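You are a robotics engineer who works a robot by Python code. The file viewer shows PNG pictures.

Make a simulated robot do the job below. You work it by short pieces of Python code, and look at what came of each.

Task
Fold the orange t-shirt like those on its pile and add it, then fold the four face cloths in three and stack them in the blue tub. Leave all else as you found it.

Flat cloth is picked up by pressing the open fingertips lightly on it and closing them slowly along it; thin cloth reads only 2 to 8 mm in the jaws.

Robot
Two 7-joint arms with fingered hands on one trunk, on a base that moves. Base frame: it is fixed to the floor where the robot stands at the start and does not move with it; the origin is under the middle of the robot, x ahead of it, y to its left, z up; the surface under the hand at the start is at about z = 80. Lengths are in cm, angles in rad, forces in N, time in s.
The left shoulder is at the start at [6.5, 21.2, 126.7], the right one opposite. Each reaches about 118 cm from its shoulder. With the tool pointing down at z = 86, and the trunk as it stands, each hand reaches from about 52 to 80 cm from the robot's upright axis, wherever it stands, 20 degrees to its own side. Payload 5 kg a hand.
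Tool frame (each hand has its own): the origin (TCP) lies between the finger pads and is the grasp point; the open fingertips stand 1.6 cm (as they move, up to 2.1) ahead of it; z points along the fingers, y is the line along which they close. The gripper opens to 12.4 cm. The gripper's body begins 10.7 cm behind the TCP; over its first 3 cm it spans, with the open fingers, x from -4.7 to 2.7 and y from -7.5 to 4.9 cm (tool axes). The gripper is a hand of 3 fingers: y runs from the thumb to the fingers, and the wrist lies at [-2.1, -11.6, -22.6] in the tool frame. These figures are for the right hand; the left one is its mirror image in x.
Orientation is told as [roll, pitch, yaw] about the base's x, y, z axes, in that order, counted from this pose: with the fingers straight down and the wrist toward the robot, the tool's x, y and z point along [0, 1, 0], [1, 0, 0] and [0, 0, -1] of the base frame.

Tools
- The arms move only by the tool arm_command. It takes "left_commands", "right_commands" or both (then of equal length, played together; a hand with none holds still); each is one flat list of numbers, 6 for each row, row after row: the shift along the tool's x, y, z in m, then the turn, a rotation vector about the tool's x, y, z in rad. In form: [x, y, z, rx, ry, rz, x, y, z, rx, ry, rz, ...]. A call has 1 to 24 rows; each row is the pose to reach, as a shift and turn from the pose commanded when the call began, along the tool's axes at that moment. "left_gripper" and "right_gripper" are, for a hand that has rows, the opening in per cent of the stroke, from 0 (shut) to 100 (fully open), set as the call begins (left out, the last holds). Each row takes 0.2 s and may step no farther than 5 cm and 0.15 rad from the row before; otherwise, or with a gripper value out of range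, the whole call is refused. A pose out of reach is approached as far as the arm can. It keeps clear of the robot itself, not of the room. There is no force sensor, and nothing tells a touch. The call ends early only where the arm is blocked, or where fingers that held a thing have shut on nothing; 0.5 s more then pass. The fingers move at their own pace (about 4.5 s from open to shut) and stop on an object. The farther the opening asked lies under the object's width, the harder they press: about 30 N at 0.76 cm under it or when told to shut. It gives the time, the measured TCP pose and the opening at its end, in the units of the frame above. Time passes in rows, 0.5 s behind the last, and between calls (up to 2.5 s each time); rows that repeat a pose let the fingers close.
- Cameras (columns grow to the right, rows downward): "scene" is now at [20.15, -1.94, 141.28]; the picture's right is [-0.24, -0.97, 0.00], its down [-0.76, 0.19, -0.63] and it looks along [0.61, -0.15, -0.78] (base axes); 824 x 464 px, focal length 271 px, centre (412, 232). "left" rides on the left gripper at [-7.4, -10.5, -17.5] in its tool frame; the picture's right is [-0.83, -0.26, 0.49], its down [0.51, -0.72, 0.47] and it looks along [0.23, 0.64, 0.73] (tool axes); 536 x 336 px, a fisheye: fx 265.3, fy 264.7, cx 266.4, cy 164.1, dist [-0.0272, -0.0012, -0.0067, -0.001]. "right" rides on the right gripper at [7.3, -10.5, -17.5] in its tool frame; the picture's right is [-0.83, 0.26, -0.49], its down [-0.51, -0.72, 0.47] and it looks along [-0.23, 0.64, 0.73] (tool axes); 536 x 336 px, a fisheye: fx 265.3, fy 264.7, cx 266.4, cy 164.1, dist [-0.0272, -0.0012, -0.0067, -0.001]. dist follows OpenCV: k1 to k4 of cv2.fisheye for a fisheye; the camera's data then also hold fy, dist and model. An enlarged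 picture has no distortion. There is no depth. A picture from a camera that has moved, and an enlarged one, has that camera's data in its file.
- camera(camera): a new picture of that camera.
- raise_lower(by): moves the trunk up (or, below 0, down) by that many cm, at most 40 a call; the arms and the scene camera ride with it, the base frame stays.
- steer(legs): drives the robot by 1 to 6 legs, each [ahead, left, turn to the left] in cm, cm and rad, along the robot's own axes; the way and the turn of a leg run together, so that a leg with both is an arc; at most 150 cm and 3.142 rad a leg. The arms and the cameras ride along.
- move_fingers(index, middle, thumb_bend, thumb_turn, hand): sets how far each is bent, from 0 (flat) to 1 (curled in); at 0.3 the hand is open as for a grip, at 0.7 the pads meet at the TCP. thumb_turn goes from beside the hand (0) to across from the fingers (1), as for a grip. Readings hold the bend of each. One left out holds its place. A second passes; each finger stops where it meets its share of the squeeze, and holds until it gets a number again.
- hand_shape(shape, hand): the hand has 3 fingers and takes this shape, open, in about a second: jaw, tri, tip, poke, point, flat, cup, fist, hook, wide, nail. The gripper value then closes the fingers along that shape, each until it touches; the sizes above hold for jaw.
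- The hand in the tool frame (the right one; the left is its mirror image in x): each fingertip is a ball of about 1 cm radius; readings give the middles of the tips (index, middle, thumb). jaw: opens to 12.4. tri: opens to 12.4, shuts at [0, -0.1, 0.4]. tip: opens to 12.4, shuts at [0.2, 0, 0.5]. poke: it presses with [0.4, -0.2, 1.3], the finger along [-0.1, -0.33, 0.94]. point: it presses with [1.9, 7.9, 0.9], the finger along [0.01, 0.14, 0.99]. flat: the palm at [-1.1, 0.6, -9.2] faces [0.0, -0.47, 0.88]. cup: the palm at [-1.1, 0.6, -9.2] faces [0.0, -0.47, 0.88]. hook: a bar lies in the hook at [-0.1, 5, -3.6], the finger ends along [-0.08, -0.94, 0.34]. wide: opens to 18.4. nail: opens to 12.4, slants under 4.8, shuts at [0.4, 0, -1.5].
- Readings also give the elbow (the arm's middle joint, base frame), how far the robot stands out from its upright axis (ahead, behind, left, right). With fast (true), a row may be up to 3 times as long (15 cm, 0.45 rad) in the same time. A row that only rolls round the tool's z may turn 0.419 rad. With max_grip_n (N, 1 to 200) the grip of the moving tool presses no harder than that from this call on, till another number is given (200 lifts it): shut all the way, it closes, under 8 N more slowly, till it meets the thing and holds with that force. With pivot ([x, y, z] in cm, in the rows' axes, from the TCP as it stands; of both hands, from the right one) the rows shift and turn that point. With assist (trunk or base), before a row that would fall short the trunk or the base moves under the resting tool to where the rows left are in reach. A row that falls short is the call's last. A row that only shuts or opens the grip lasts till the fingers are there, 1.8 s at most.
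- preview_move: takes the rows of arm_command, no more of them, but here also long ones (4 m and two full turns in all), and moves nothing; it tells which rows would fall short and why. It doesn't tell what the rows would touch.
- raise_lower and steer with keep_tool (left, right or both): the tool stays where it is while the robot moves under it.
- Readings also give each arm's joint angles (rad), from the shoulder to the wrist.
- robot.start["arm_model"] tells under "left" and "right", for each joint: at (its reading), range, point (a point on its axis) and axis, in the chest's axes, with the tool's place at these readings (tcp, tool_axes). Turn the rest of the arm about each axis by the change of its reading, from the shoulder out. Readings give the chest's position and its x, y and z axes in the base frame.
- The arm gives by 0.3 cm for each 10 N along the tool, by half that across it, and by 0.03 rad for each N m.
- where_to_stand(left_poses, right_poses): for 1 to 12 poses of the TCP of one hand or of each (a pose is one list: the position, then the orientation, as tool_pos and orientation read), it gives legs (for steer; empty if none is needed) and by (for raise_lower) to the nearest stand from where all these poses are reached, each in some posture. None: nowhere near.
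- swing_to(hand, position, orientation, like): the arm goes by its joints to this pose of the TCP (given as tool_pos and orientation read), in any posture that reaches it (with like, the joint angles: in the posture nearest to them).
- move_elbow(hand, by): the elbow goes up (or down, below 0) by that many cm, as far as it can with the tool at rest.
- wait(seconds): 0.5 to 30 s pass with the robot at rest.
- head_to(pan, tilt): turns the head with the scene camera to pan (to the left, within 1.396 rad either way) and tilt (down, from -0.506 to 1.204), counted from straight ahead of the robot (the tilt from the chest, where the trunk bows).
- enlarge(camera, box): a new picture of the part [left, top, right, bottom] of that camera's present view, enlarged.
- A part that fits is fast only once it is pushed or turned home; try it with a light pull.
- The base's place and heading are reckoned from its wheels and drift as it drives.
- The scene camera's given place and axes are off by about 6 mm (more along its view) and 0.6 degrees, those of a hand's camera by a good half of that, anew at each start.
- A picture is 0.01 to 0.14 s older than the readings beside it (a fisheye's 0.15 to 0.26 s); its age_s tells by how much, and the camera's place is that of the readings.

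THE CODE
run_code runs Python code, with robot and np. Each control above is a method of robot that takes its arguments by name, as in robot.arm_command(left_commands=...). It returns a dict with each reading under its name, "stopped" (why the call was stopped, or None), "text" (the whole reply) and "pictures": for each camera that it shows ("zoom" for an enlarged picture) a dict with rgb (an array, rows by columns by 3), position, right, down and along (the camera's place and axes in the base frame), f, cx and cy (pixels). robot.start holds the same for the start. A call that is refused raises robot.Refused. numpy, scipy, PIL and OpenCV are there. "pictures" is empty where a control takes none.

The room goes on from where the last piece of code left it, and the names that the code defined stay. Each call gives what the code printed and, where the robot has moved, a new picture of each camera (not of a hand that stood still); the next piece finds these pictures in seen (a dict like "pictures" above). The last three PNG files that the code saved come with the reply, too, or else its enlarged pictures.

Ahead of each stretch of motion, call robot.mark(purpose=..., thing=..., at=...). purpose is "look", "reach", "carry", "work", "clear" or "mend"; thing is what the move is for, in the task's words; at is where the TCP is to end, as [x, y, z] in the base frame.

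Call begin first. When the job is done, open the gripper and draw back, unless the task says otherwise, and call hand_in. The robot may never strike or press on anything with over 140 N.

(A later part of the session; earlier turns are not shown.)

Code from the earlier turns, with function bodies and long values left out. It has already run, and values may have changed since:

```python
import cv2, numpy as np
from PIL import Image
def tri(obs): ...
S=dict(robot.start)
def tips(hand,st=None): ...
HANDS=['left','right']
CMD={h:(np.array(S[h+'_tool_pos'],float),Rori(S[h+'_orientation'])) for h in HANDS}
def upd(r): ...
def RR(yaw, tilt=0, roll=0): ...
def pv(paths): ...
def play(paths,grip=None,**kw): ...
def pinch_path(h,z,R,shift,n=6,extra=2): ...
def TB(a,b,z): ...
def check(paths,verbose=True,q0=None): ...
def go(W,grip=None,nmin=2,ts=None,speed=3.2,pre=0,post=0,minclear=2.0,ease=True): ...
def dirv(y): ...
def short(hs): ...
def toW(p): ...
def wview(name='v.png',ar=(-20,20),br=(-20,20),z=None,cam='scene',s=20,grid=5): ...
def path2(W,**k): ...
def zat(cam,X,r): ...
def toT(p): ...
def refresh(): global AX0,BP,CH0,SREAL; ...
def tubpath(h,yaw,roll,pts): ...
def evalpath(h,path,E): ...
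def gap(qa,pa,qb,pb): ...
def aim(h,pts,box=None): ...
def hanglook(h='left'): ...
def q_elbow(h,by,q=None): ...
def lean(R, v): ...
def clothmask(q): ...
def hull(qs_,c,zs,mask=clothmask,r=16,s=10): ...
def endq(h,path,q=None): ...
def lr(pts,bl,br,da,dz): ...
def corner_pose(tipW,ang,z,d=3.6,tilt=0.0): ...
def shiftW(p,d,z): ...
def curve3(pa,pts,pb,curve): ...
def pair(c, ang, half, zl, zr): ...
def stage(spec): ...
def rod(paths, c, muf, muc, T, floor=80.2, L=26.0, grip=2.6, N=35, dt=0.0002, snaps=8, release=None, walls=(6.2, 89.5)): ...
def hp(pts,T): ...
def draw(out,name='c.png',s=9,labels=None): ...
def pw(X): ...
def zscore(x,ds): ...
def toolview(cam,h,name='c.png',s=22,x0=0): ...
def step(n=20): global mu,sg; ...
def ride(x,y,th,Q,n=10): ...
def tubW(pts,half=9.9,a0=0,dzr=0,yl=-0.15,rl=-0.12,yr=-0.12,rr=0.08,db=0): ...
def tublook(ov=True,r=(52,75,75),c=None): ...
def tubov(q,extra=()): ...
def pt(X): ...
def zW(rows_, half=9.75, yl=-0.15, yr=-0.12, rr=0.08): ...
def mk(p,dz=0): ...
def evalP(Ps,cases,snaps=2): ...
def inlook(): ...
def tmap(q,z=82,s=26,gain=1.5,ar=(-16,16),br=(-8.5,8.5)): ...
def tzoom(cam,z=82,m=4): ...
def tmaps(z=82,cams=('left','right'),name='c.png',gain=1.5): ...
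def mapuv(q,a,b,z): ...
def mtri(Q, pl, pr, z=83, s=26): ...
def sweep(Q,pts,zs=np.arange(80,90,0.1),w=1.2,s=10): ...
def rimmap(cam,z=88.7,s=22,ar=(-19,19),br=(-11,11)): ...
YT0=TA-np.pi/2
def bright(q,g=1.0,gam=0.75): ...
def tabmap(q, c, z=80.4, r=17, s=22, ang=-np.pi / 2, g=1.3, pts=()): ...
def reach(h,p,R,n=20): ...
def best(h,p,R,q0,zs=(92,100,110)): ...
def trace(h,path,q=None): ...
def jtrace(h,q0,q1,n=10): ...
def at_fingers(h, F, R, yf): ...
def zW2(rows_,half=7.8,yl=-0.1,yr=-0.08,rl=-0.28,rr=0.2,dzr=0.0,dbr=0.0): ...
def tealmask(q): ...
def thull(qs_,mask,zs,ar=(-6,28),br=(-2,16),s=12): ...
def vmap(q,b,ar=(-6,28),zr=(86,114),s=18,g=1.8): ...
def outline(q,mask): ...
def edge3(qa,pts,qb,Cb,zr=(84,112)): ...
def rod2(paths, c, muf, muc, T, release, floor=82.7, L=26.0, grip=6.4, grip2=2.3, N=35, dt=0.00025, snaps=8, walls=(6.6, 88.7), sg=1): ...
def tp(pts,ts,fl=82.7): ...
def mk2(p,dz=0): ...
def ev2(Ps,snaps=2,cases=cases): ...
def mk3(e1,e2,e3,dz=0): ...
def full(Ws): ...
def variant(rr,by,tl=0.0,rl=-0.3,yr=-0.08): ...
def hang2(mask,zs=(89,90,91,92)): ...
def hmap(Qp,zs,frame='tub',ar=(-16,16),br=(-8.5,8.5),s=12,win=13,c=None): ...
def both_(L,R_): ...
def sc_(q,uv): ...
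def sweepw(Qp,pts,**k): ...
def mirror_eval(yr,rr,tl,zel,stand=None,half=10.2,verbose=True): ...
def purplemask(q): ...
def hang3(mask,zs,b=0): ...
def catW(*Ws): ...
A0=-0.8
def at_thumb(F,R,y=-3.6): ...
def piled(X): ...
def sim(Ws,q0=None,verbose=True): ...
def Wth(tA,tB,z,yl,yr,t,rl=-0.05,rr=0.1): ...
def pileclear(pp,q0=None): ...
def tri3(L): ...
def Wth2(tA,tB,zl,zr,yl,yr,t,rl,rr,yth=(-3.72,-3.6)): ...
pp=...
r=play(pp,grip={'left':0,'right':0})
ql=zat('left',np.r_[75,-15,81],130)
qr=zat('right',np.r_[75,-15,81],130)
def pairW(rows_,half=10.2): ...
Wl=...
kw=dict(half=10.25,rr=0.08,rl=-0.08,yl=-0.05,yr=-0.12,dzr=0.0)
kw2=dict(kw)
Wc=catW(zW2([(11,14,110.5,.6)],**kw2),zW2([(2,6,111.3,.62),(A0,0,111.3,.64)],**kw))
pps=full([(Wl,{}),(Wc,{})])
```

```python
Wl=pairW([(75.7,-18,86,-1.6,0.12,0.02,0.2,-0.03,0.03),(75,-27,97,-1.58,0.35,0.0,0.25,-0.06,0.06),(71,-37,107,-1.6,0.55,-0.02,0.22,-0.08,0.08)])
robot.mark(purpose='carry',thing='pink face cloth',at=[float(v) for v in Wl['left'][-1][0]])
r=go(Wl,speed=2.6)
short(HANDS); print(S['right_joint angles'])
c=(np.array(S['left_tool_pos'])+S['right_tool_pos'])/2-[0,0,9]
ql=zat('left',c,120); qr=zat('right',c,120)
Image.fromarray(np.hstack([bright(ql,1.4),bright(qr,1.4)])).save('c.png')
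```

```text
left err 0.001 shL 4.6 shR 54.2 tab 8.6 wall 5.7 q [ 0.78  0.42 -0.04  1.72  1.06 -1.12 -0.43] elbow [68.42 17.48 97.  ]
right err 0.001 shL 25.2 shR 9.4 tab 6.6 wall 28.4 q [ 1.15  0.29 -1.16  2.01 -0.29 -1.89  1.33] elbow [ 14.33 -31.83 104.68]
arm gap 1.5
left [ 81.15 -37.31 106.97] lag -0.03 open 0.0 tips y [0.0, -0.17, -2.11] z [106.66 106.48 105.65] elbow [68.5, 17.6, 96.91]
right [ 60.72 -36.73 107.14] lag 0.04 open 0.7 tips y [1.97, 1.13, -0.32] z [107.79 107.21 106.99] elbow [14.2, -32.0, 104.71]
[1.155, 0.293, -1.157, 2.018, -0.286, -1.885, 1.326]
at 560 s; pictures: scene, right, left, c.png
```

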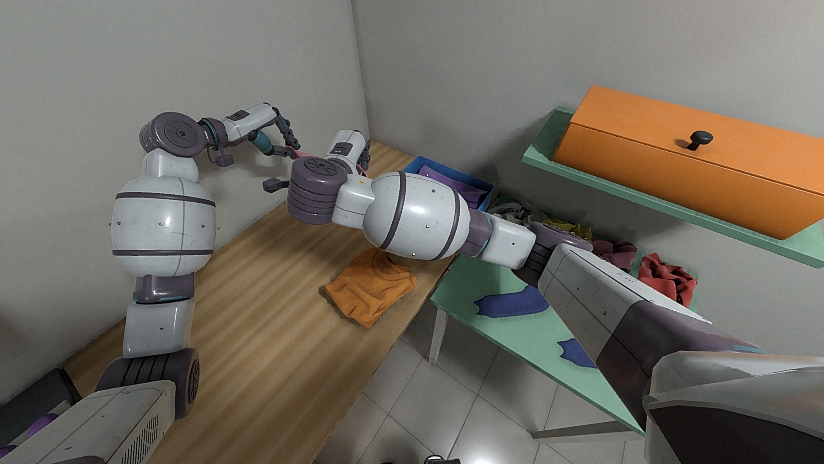

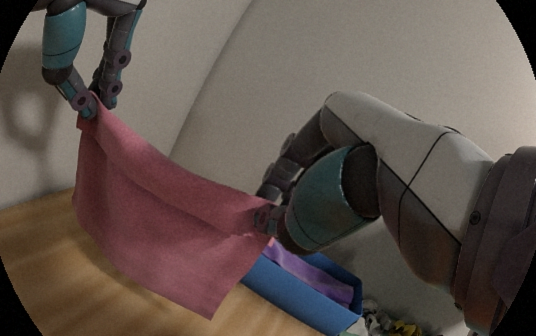

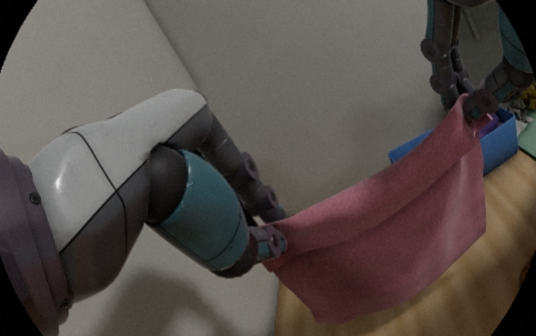

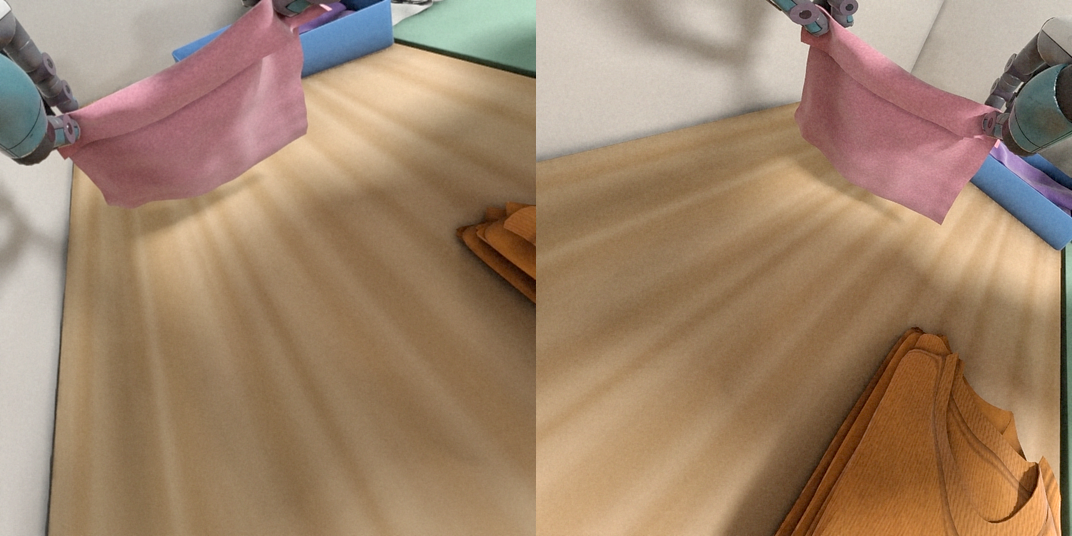

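```python
Wc=catW(zW2([(11,14,111,.6)],**kw2),zW2([(2,6,111.5,.62),(A0,0,111.5,.64)],**kw))
q=sim([(Wc,{})],{'right':q_elbow('right',-8)})
robot.mark(purpose='carry',thing='pink face cloth',at=[float(v) for v in Wc['left'][-1][0]])
r=robot.move_elbow(hand='right',by=-8); upd(r); print(S['right_elbow'])
r=go(Wc,speed=2.4,minclear=3.0,post=1)
short(HANDS); print(S['right_joint angles'])
def pinkmask(q):
    hsv=cv2.cvtColor(np.ascontiguousarray(bright(q,1.8)),cv2.COLOR_RGB2HSV); return (((hsv[...,0]>158)|(hsv[...,0]<2))&(hsv[...,1]>55)).astype(np.uint8)
QQ=hang3(pinkmask,[108,104,100,96,94,92.5],b=0)
```

```text
left err 0.000 shL 11.7 shR 28.0 tab 10.2 wall 7.6 q [ 1.06 -0.01 -0.37  1.41  0.79 -0.93 -0.36] elbow [ 56.95  -3.79 101.78]
right err 0.001 shL 42.2 shR 5.6 tab 8.5 wall 14.0 q [ 0.89  0.52 -0.58  2.02 -0.48 -1.79  1.1 ] elbow [ -0.86 -29.76 100.53]
arm gap 1.3
right pile arm 16.8 hand 19.2
--
[15.79, -23.19, 96.6]
left err 0.001 shL 11.5 shR 28.0 tab 10.1 wall 7.5 q [ 1.06 -0.01 -0.37  1.41  0.78 -0.93 -0.36] elbow [ 56.95  -3.8  101.74]
right err 0.001 shL 41.9 shR 5.6 tab 8.2 wall 14.0 q [ 0.89  0.52 -0.57  2.02 -0.48 -1.78  1.09] elbow [ -0.64 -29.54 100.25]
arm gap 1.3
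left [ 54.57 -63.75 111.6 ] lag 0.10 open 0.0 tips y [0.0, -0.17, -2.11] z [111.31 111.12 110.14] elbow [66.69, -1.19, 106.71]
right [ 34.35 -60.58 111.55] lag 0.05 open 0.7 tips y [1.97, 1.18, -0.24] z [112.37 111.71 111.42] elbow [3.69, -24.91, 95.91]
[0.796, 0.365, -0.41, 2.019, -0.614, -1.681, 0.932]
at 566 s; pictures: scene, right, left, c.png, a.png, b.png
```

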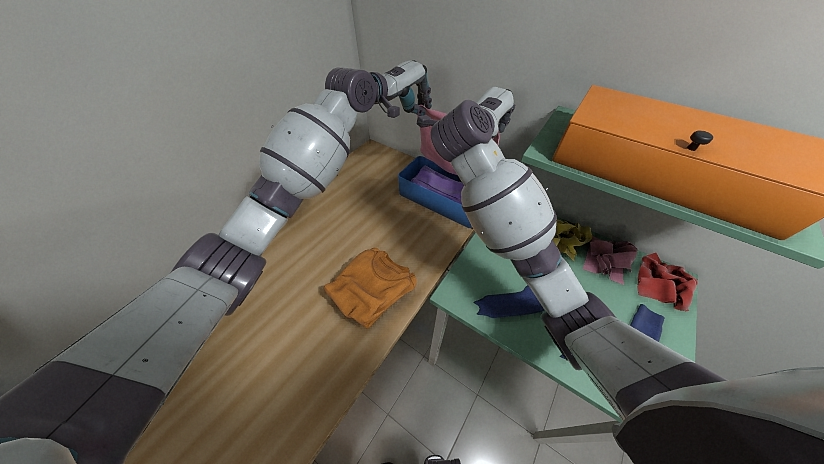

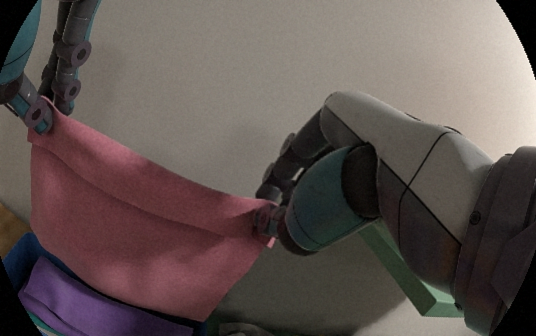

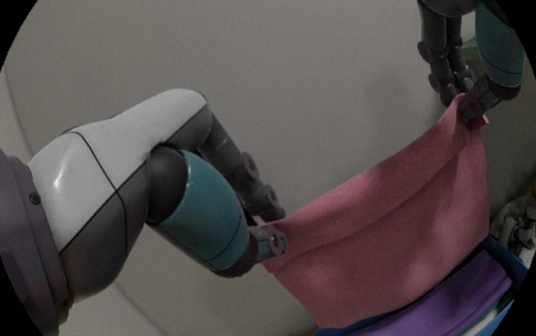

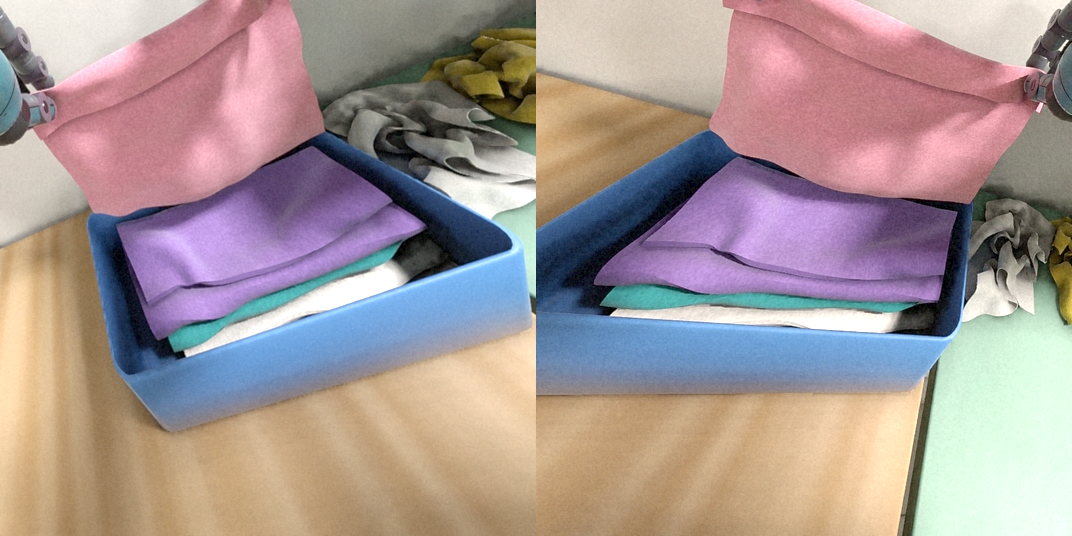

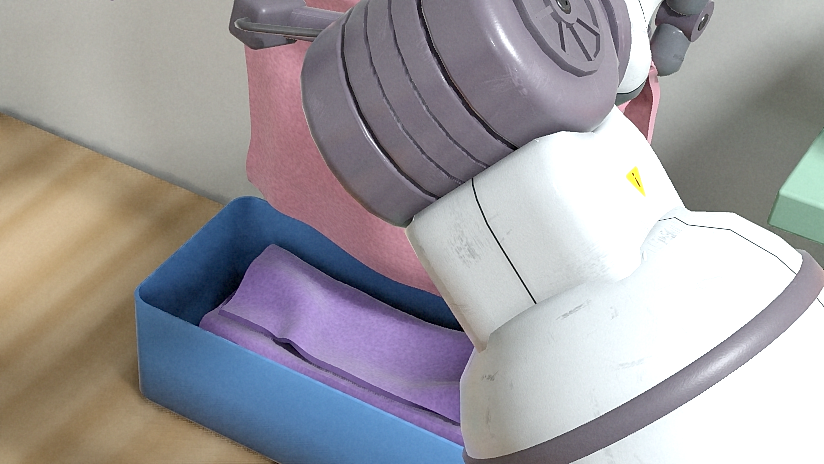

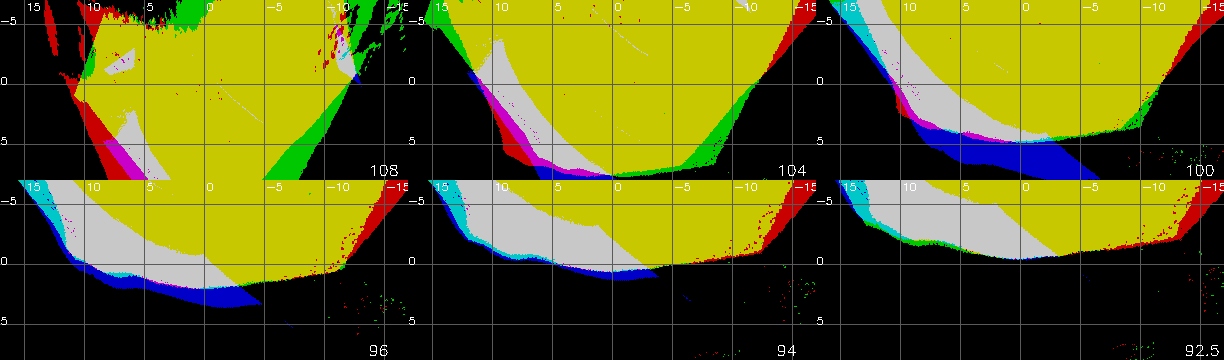

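```python
ql,qr,qs=QQ
def T3(obs):
    X,e=tri(obs); return np.r_[toT(X),X[2]].round(1),e
print('pink BL',T3([(ql,(92,211)),(qr,(709-536,127)),(qs,(248,178))]))
print('pink BR',T3([(ql,(325,131)),(qr,(970-536,203))]))
print('purple far L',T3([(ql,(117,222)),(qr,(737-536,157)),(qs,(272,244))]))
print('purple far R',T3([(ql,(312,147)),(qr,(953-536,210))]))
print('purple top near L',T3([(ql,(148,303)),(qr,(642-536,243)),(qs,(219,309))]))
print('purple top near R',T3([(ql,(394,203)),(qr,(945-536,276))]))
print('purple fold near L',T3([(ql,(155,337)),(qr,(596-536,279)),(qs,(199,325))]))
print('purple fold near R',T3([(ql,(425,225)),(qr,(939-536,301))]))
print('purple dent',T3([(ql,(188,286)),(qr,(718-536,251)),(qs,(290,344))]))
print('tub near L',T3([(ql,(128,373)),(qs,(137,292))]))
Image.fromarray(np.vstack([tmap(q,87.3,gain=1.8,br=(-7,8)) for q in QQ])).save('c.png')
```

```text
pink BL (array([11.9, -1.9, 94.4]), [0.28, 0.07, 0.25])
pink BR (array([-12.4,  -1.1,  93.9]), [0.16, 0.16])
purple far L (array([10.9, -4.4, 88.1]), [0.45, 0.15, 0.57])
purple far R (array([-11.2,  -1.4,  92. ]), [0.04, 0.04])
purple top near L (array([10.7,  2.7, 87.1]), [0.31, 0.18, 0.44])
purple top near R (array([-12.7,   2.7,  88.7]), [0.02, 0.02])
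purple fold near L (array([11. ,  4.7, 86.8]), [0.18, 0.22, 0.38])
purple fold near R (array([-12.5,   4.5,  88.6]), [0.03, 0.03])
purple dent (array([ 6.3,  1.5, 85.3]), [0.14, 0.31, 0.18])
tub near L (array([13.4,  7.9, 90.7]), [0.59, 0.59])
at 566 s; pictures: c.png
```

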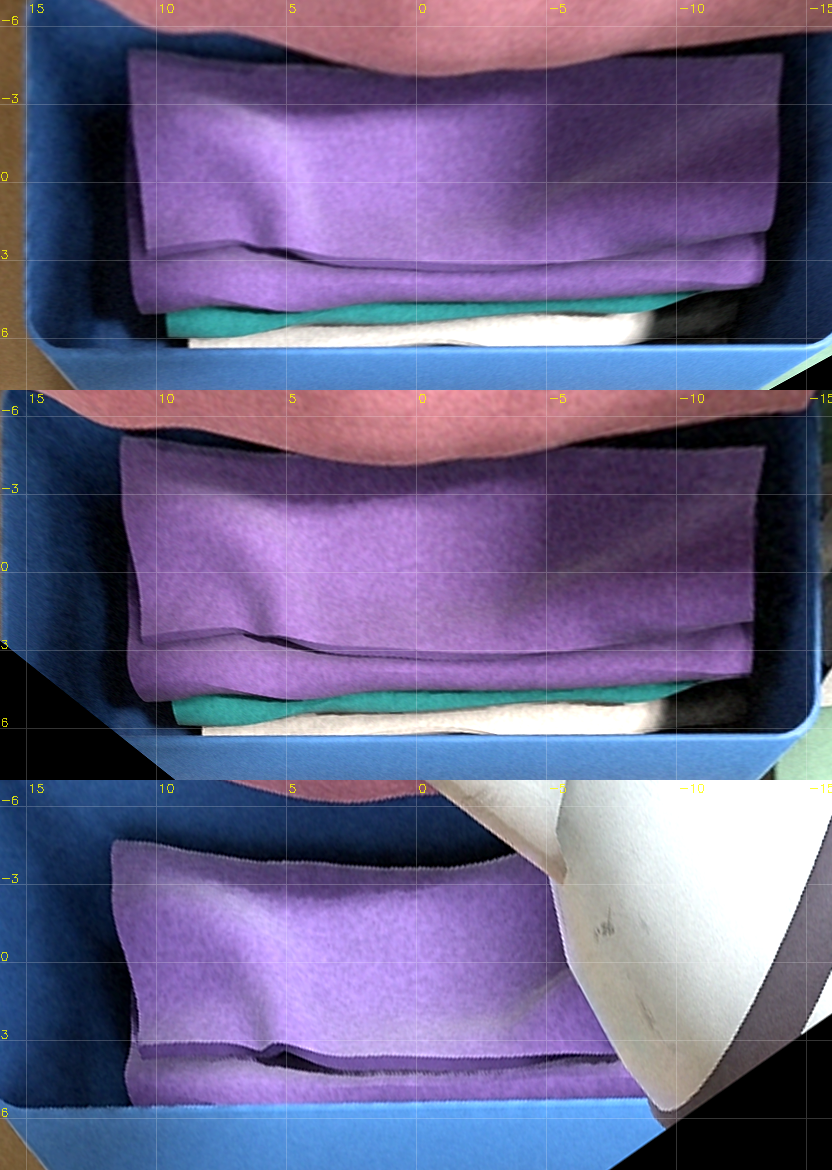

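```python
A0=-1.35; FL=87.7; ZT=FL+18.8
W=zW2([(A0,-1.6,109.3,.56),(A0,-1.8,ZT+0.7,.52),(A0,-0.4,ZT-0.7,.48),(A0,3.0,ZT-3.0,.42),(A0,3.8,ZT-6.4,.35)],**kw)
robot.mark(purpose='work',thing='pink face cloth',at=[float(v) for v in TB(A0,3.8,ZT-6.4)])
r=go(W,speed=1.1,minclear=2.5)
short(HANDS)
c=TB(A0,1,91)
ql=zat('left',c,120); qr=zat('right',c,120); qs=zat('scene',c,45)
Image.fromarray(np.hstack([bright(ql,1.8),bright(qr,1.8)])).save('b.png'); Image.fromarray(bright(qs,1.4)).save('a.png')
Q=tmaps(88.5)
```

```text
left err 0.001 shL 18.2 shR 27.0 tab 18.8 wall 12.2 q [ 1.17  0.23 -0.79  1.38  0.89 -0.9  -0.05] elbow [ 66.98  -0.03 105.78]
right err 0.001 shL 68.0 shR 5.3 tab 3.9 wall 12.1 q [ 0.67  0.3  -0.33  2.   -0.46 -1.73  0.97] elbow [  3.7  -19.73  92.4 ]
arm gap 1.4
left [ 54.64 -59.94 100.12] lag 0.02 open 0.0 tips y [0.0, -0.17, -2.11] z [99.78 99.61 99.16] elbow [66.8, -0.11, 105.71]
right [ 34.4  -56.74 100.13] lag 0.03 open 0.67 tips y [1.74, 1.11, -0.3] z [100.28 100.    99.98] elbow [3.9, -19.51, 92.28]
at 570 s; pictures: scene, right, left, b.png, a.png, c.png
```

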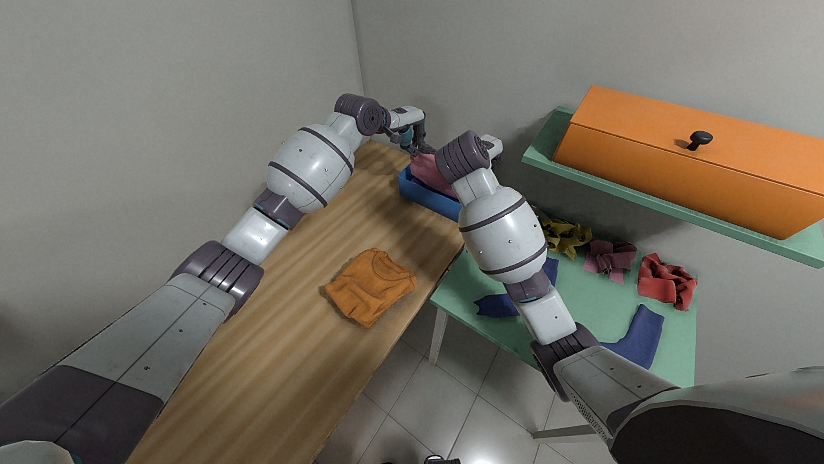

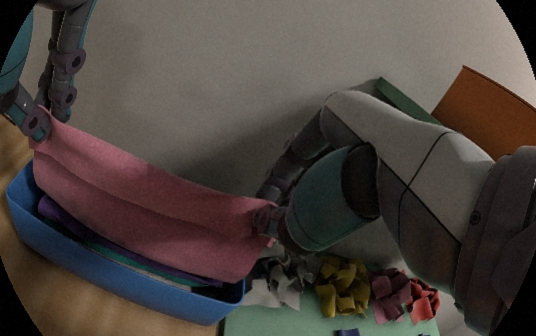

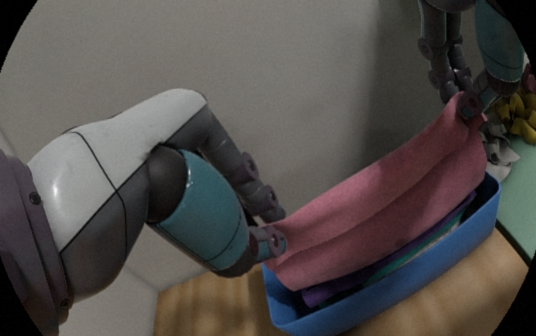

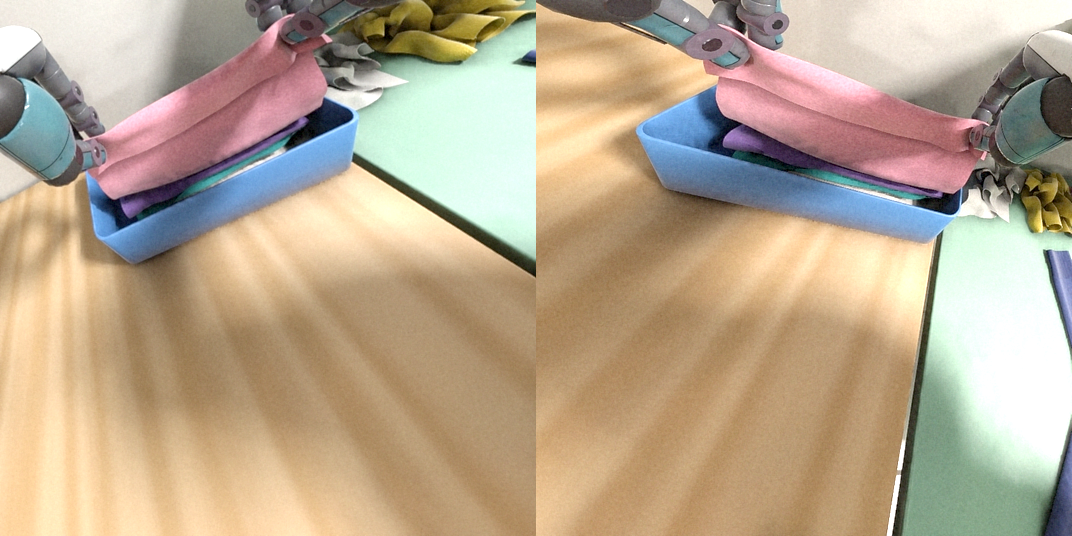

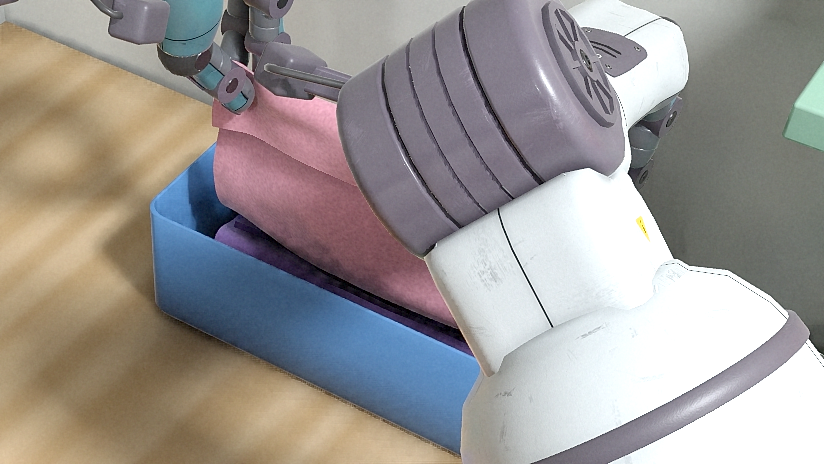

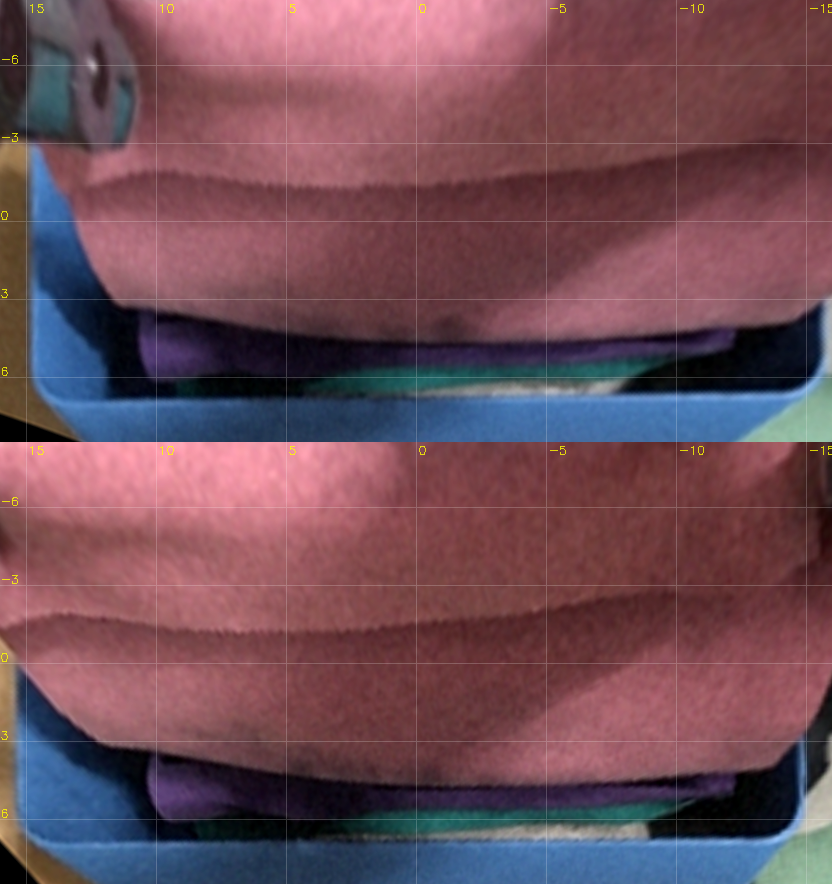

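```python
W=zW2([(A0,0.9,ZT-8.9,.33),(A0,-2.5,FL+7.0,.3),(A0,0.8,FL+5.1,.22)],**kw)
robot.mark(purpose='work',thing='pink face cloth',at=[float(v) for v in TB(A0,0.8,FL+5.1)])
r=go(W,speed=1.1,minclear=2.5)
short(HANDS)
c=TB(A0,1,90)
ql=zat('left',c,120); qr=zat('right',c,120); qs=zat('scene',c,45)
Image.fromarray(np.hstack([bright(ql,1.8),bright(qr,1.8)])).save('b.png'); Image.fromarray(bright(qs,1.4)).save('a.png')
Q=tmaps(89.5)
```

```text
left err 0.001 shL 18.8 shR 27.2 tab 18.7 wall 10.6 q [ 1.21  0.13 -0.84  1.14  0.9  -0.9  -0.13] elbow [ 63.7   -3.95 106.87]
right err 0.001 shL 68.7 shR 3.9 tab 3.3 wall 10.6 q [ 0.65  0.28 -0.26  1.86 -0.35 -1.63  0.99] elbow [  3.58 -18.74  91.82]
arm gap 1.6
left [ 54.2  -62.89  92.84] lag 0.04 open 0.0 tips y [0.0, -0.25, -2.23] z [92.49 92.44 92.07] elbow [63.6, -3.8, 106.51]
right [ 33.9  -59.65  92.92] lag 0.12 open 0.67 tips y [1.74, 1.11, -0.35] z [92.84 92.63 92.75] elbow [3.39, -18.9, 91.92]
at 574 s; pictures: scene, right, left, b.png, a.png, c.png
```

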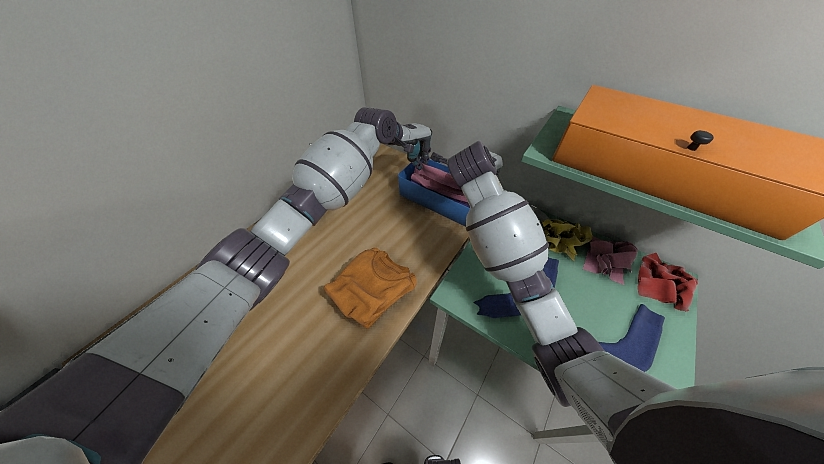

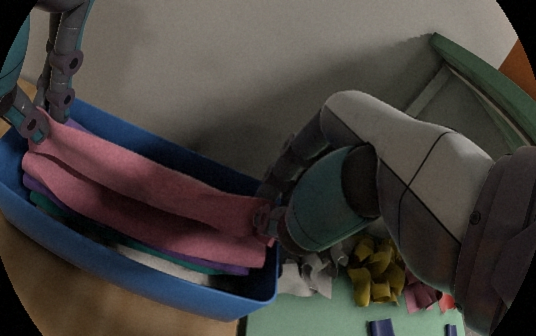

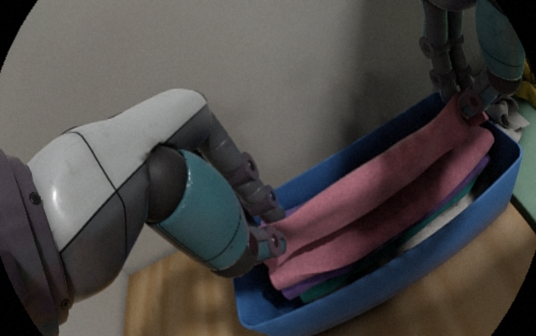

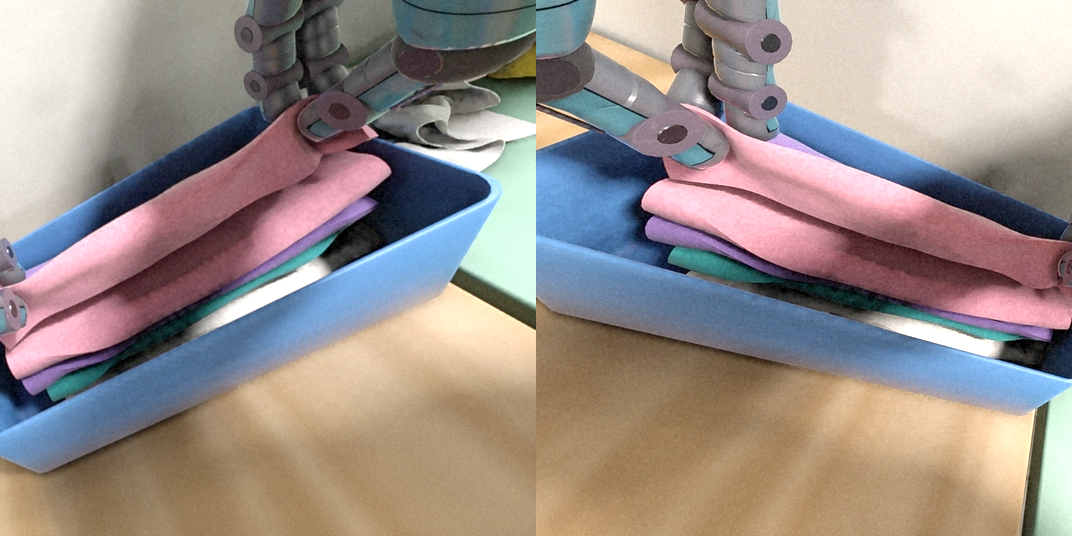

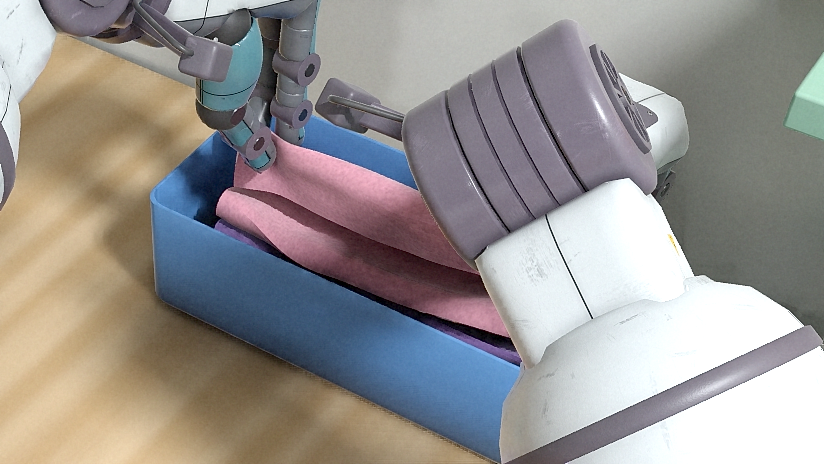

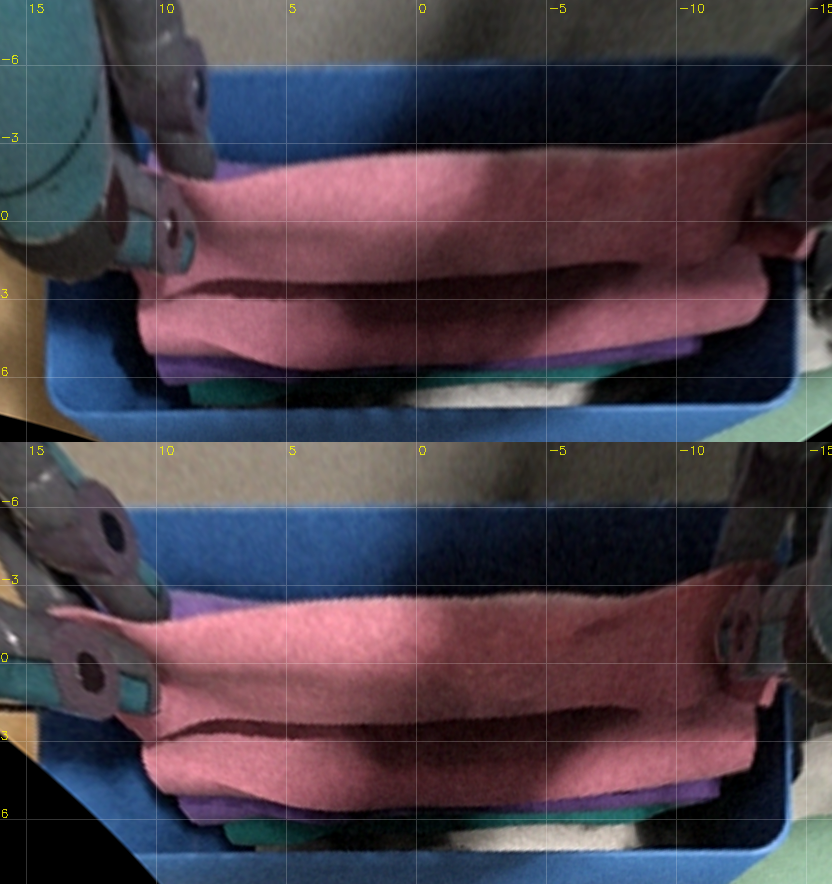

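```python
kw['dzr']=0.1; kw['dbr']=0.4
W=zW2([(A0,1.2,FL+4.6,.2),(A0,0.9,FL+3.9,.16),(A0,0.1,FL+3.4,.12)],**kw)
robot.mark(purpose='work',thing='pink face cloth',at=[float(v) for v in TB(A0,0.1,FL+3.4)])
r=go(W,nmin=6,minclear=2.5)
short(HANDS)
c=TB(A0,1,90)
ql=zat('left',c,120); qr=zat('right',c,120); qs=zat('scene',c,45)
Image.fromarray(np.hstack([bright(ql,1.8),bright(qr,1.8)])).save('b.png'); Image.fromarray(bright(qs,1.4)).save('a.png')
Q=tmaps(89.8)
```

```text
left err 0.001 shL 22.6 shR 28.5 tab 19.7 wall 11.6 q [ 1.25  0.08 -0.86  1.02  0.91 -0.96 -0.15] elbow [ 62.22  -6.38 108.51]
right err 0.000 shL 72.3 shR 3.7 tab 3.1 wall 12.0 q [ 0.67  0.27 -0.22  1.81 -0.27 -1.66  0.97] elbow [  4.26 -19.17  92.04]
arm gap 1.6
left [ 54.05 -63.62  91.13] lag 0.03 open 0.0 tips y [0.0, -0.25, -2.23] z [90.77 90.75 90.59] elbow [62.21, -6.41, 108.4]
right [ 33.89 -59.97  91.35] lag 0.15 open 0.67 tips y [1.8, 1.11, -0.35] z [91.27 90.94 91.22] elbow [4.38, -19.21, 91.99]
at 575 s; pictures: scene, right, left, b.png, a.png, c.png
```

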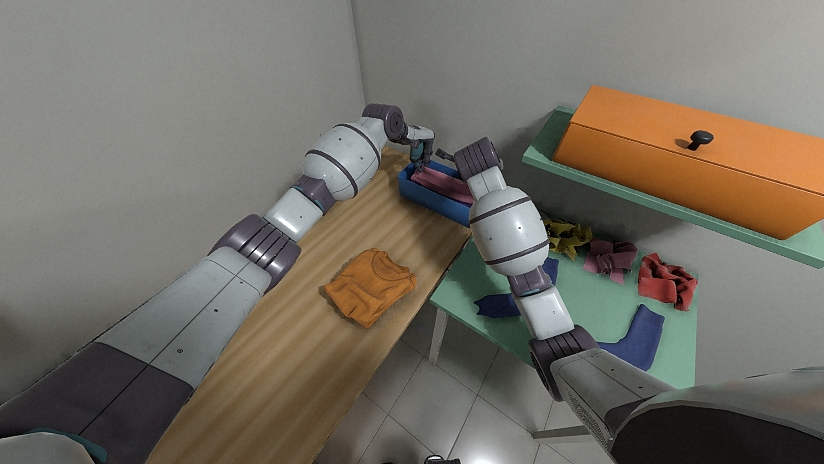

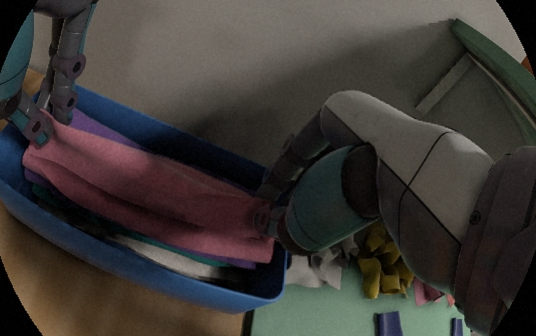

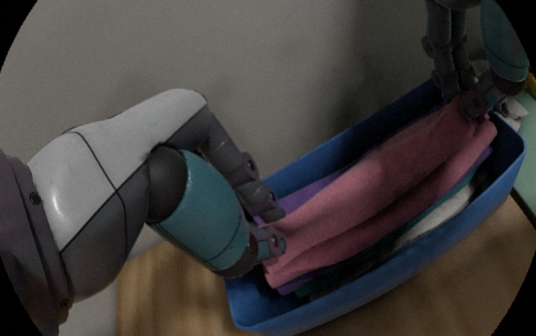

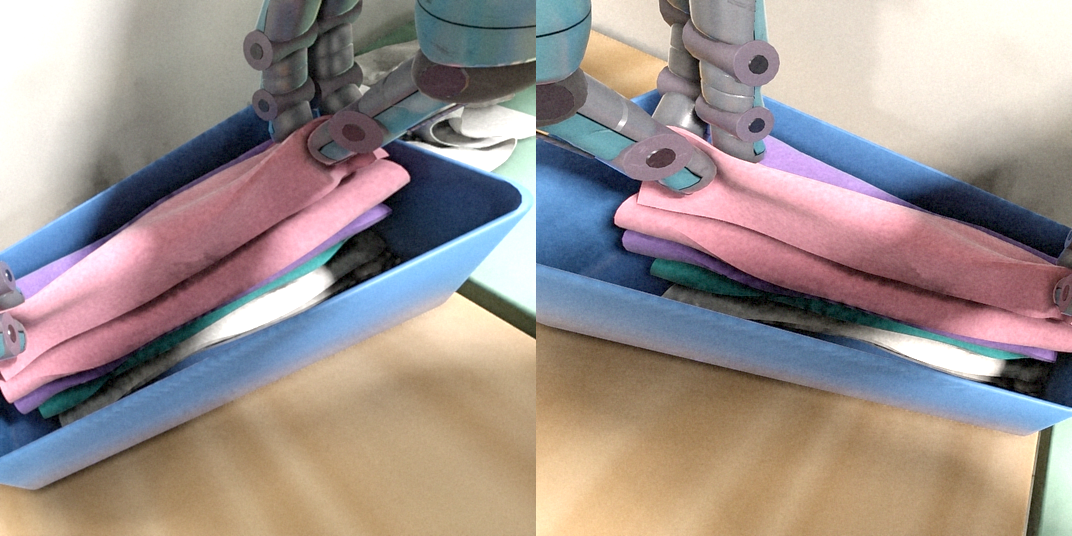

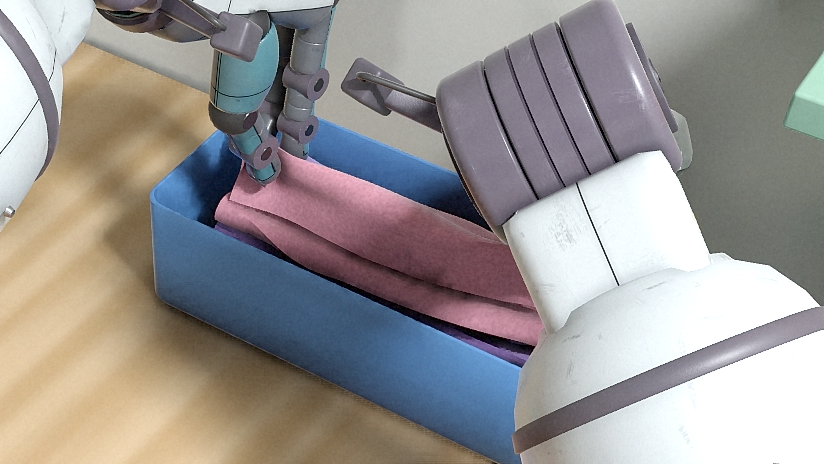

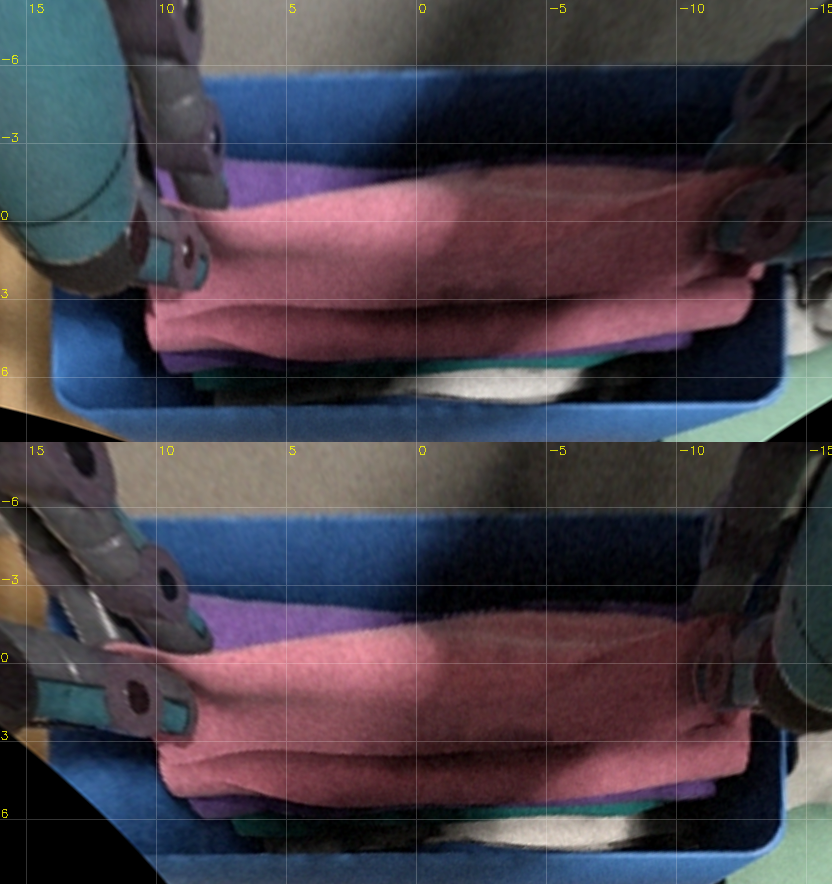

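```python
c=TB(8,1,89.5)
ql=zat('left',c,60); qr=zat('right',c,50); qs=zat('scene',c,18)
Image.fromarray(np.hstack([bright(ql,2.0),bright(qr,2.0)])).save('b.png'); Image.fromarray(bright(qs,1.5)).save('a.png')
c=TB(-11,1,89.5)
ql2=zat('left',c,50); qr2=zat('right',c,60)
Image.fromarray(np.hstack([bright(ql2,2.4),bright(qr2,2.4)])).save('c.png')
for h in HANDS: print([np.r_[toT(t),t[2]].round(1) for t in tips(h)])
```

```text
[array([ 8. ,  0.1, 90.8]), array([10.4,  0.2, 90.8]), array([ 8.8,  2.2, 90.6])]
[array([-11. ,  -1.4,  91.3]), array([-13.2,  -0.5,  90.9]), array([-11.3,   0.8,  91.2])]
at 575 s; pictures: b.png, a.png, c.png
```

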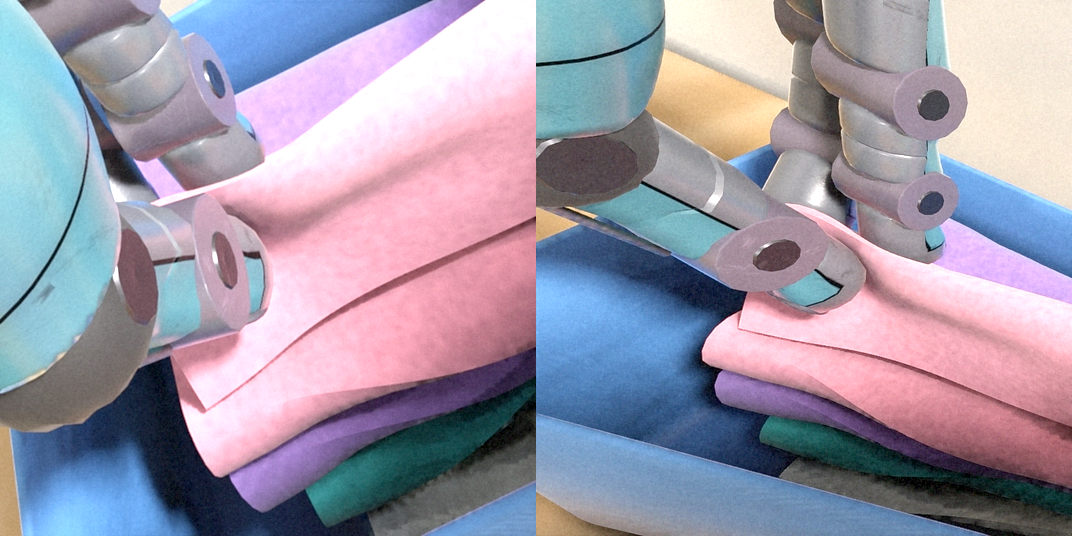

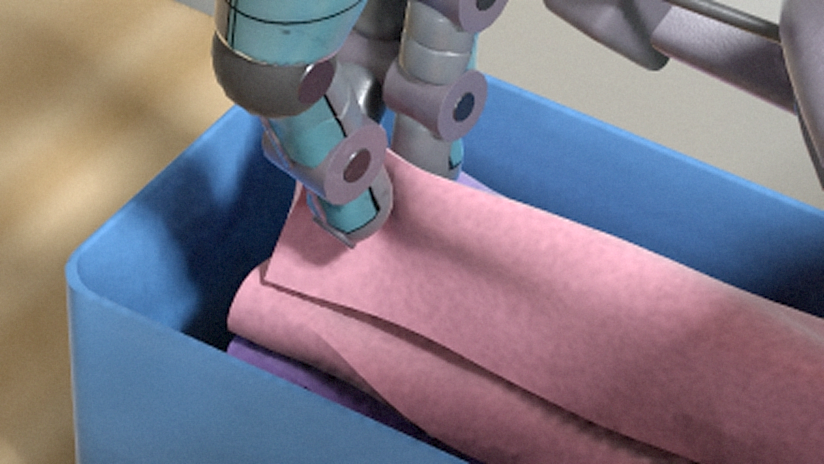

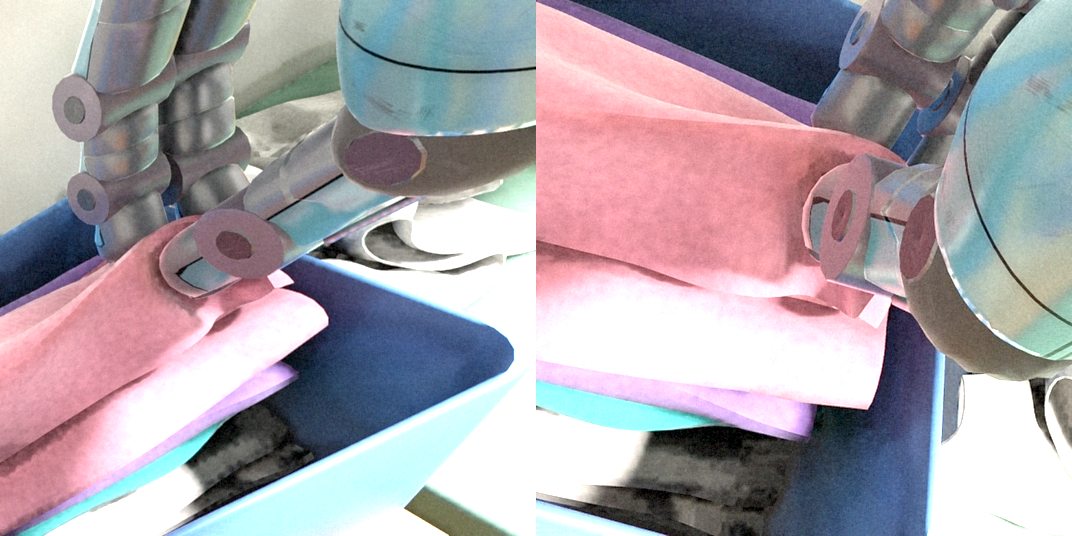

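```python
p0,R0=CMD['left']; pin=np.array([0,-1.1,0.8]); P=p0+R0@pin
Rn=RR(YT0-0.05,-0.25,-0.08); W={'left':[(P-Rn@pin+[0,0,0.3],Rn)]}
robot.mark(purpose='look',thing='pink face cloth',at=[float(v) for v in W['left'][0][0]])
r=go(W,nmin=4)
short(['left'])
c=TB(4,-1,89)
ql=zat('left',c,100)
Image.fromarray(bright(ql,2.0)).save('b.png'); print(toT(ql['position']),ql['position'][2])
Image.fromarray(np.vstack([tmap(ql,88.3,gain=2),tmap(ql,89.8,gain=2)])).save('c.png')
```

```text
left err 0.000 shL 25.8 shR 25.5 tab 22.4 wall 8.1 q [ 1.47 -0.13 -0.91  0.54  0.95 -1.2  -0.23] elbow [ 55.46 -15.01 118.19]
left [ 54.02 -63.84  90.96] lag -0.02 open 0.0 tips y [0.0, -0.25, -2.23] z [90.61 90.68 91.24] elbow [56.1, -14.9, 118.79]
[3.38 5.51] 110.36029732689467
at 577 s; pictures: scene, left, b.png, c.png
```

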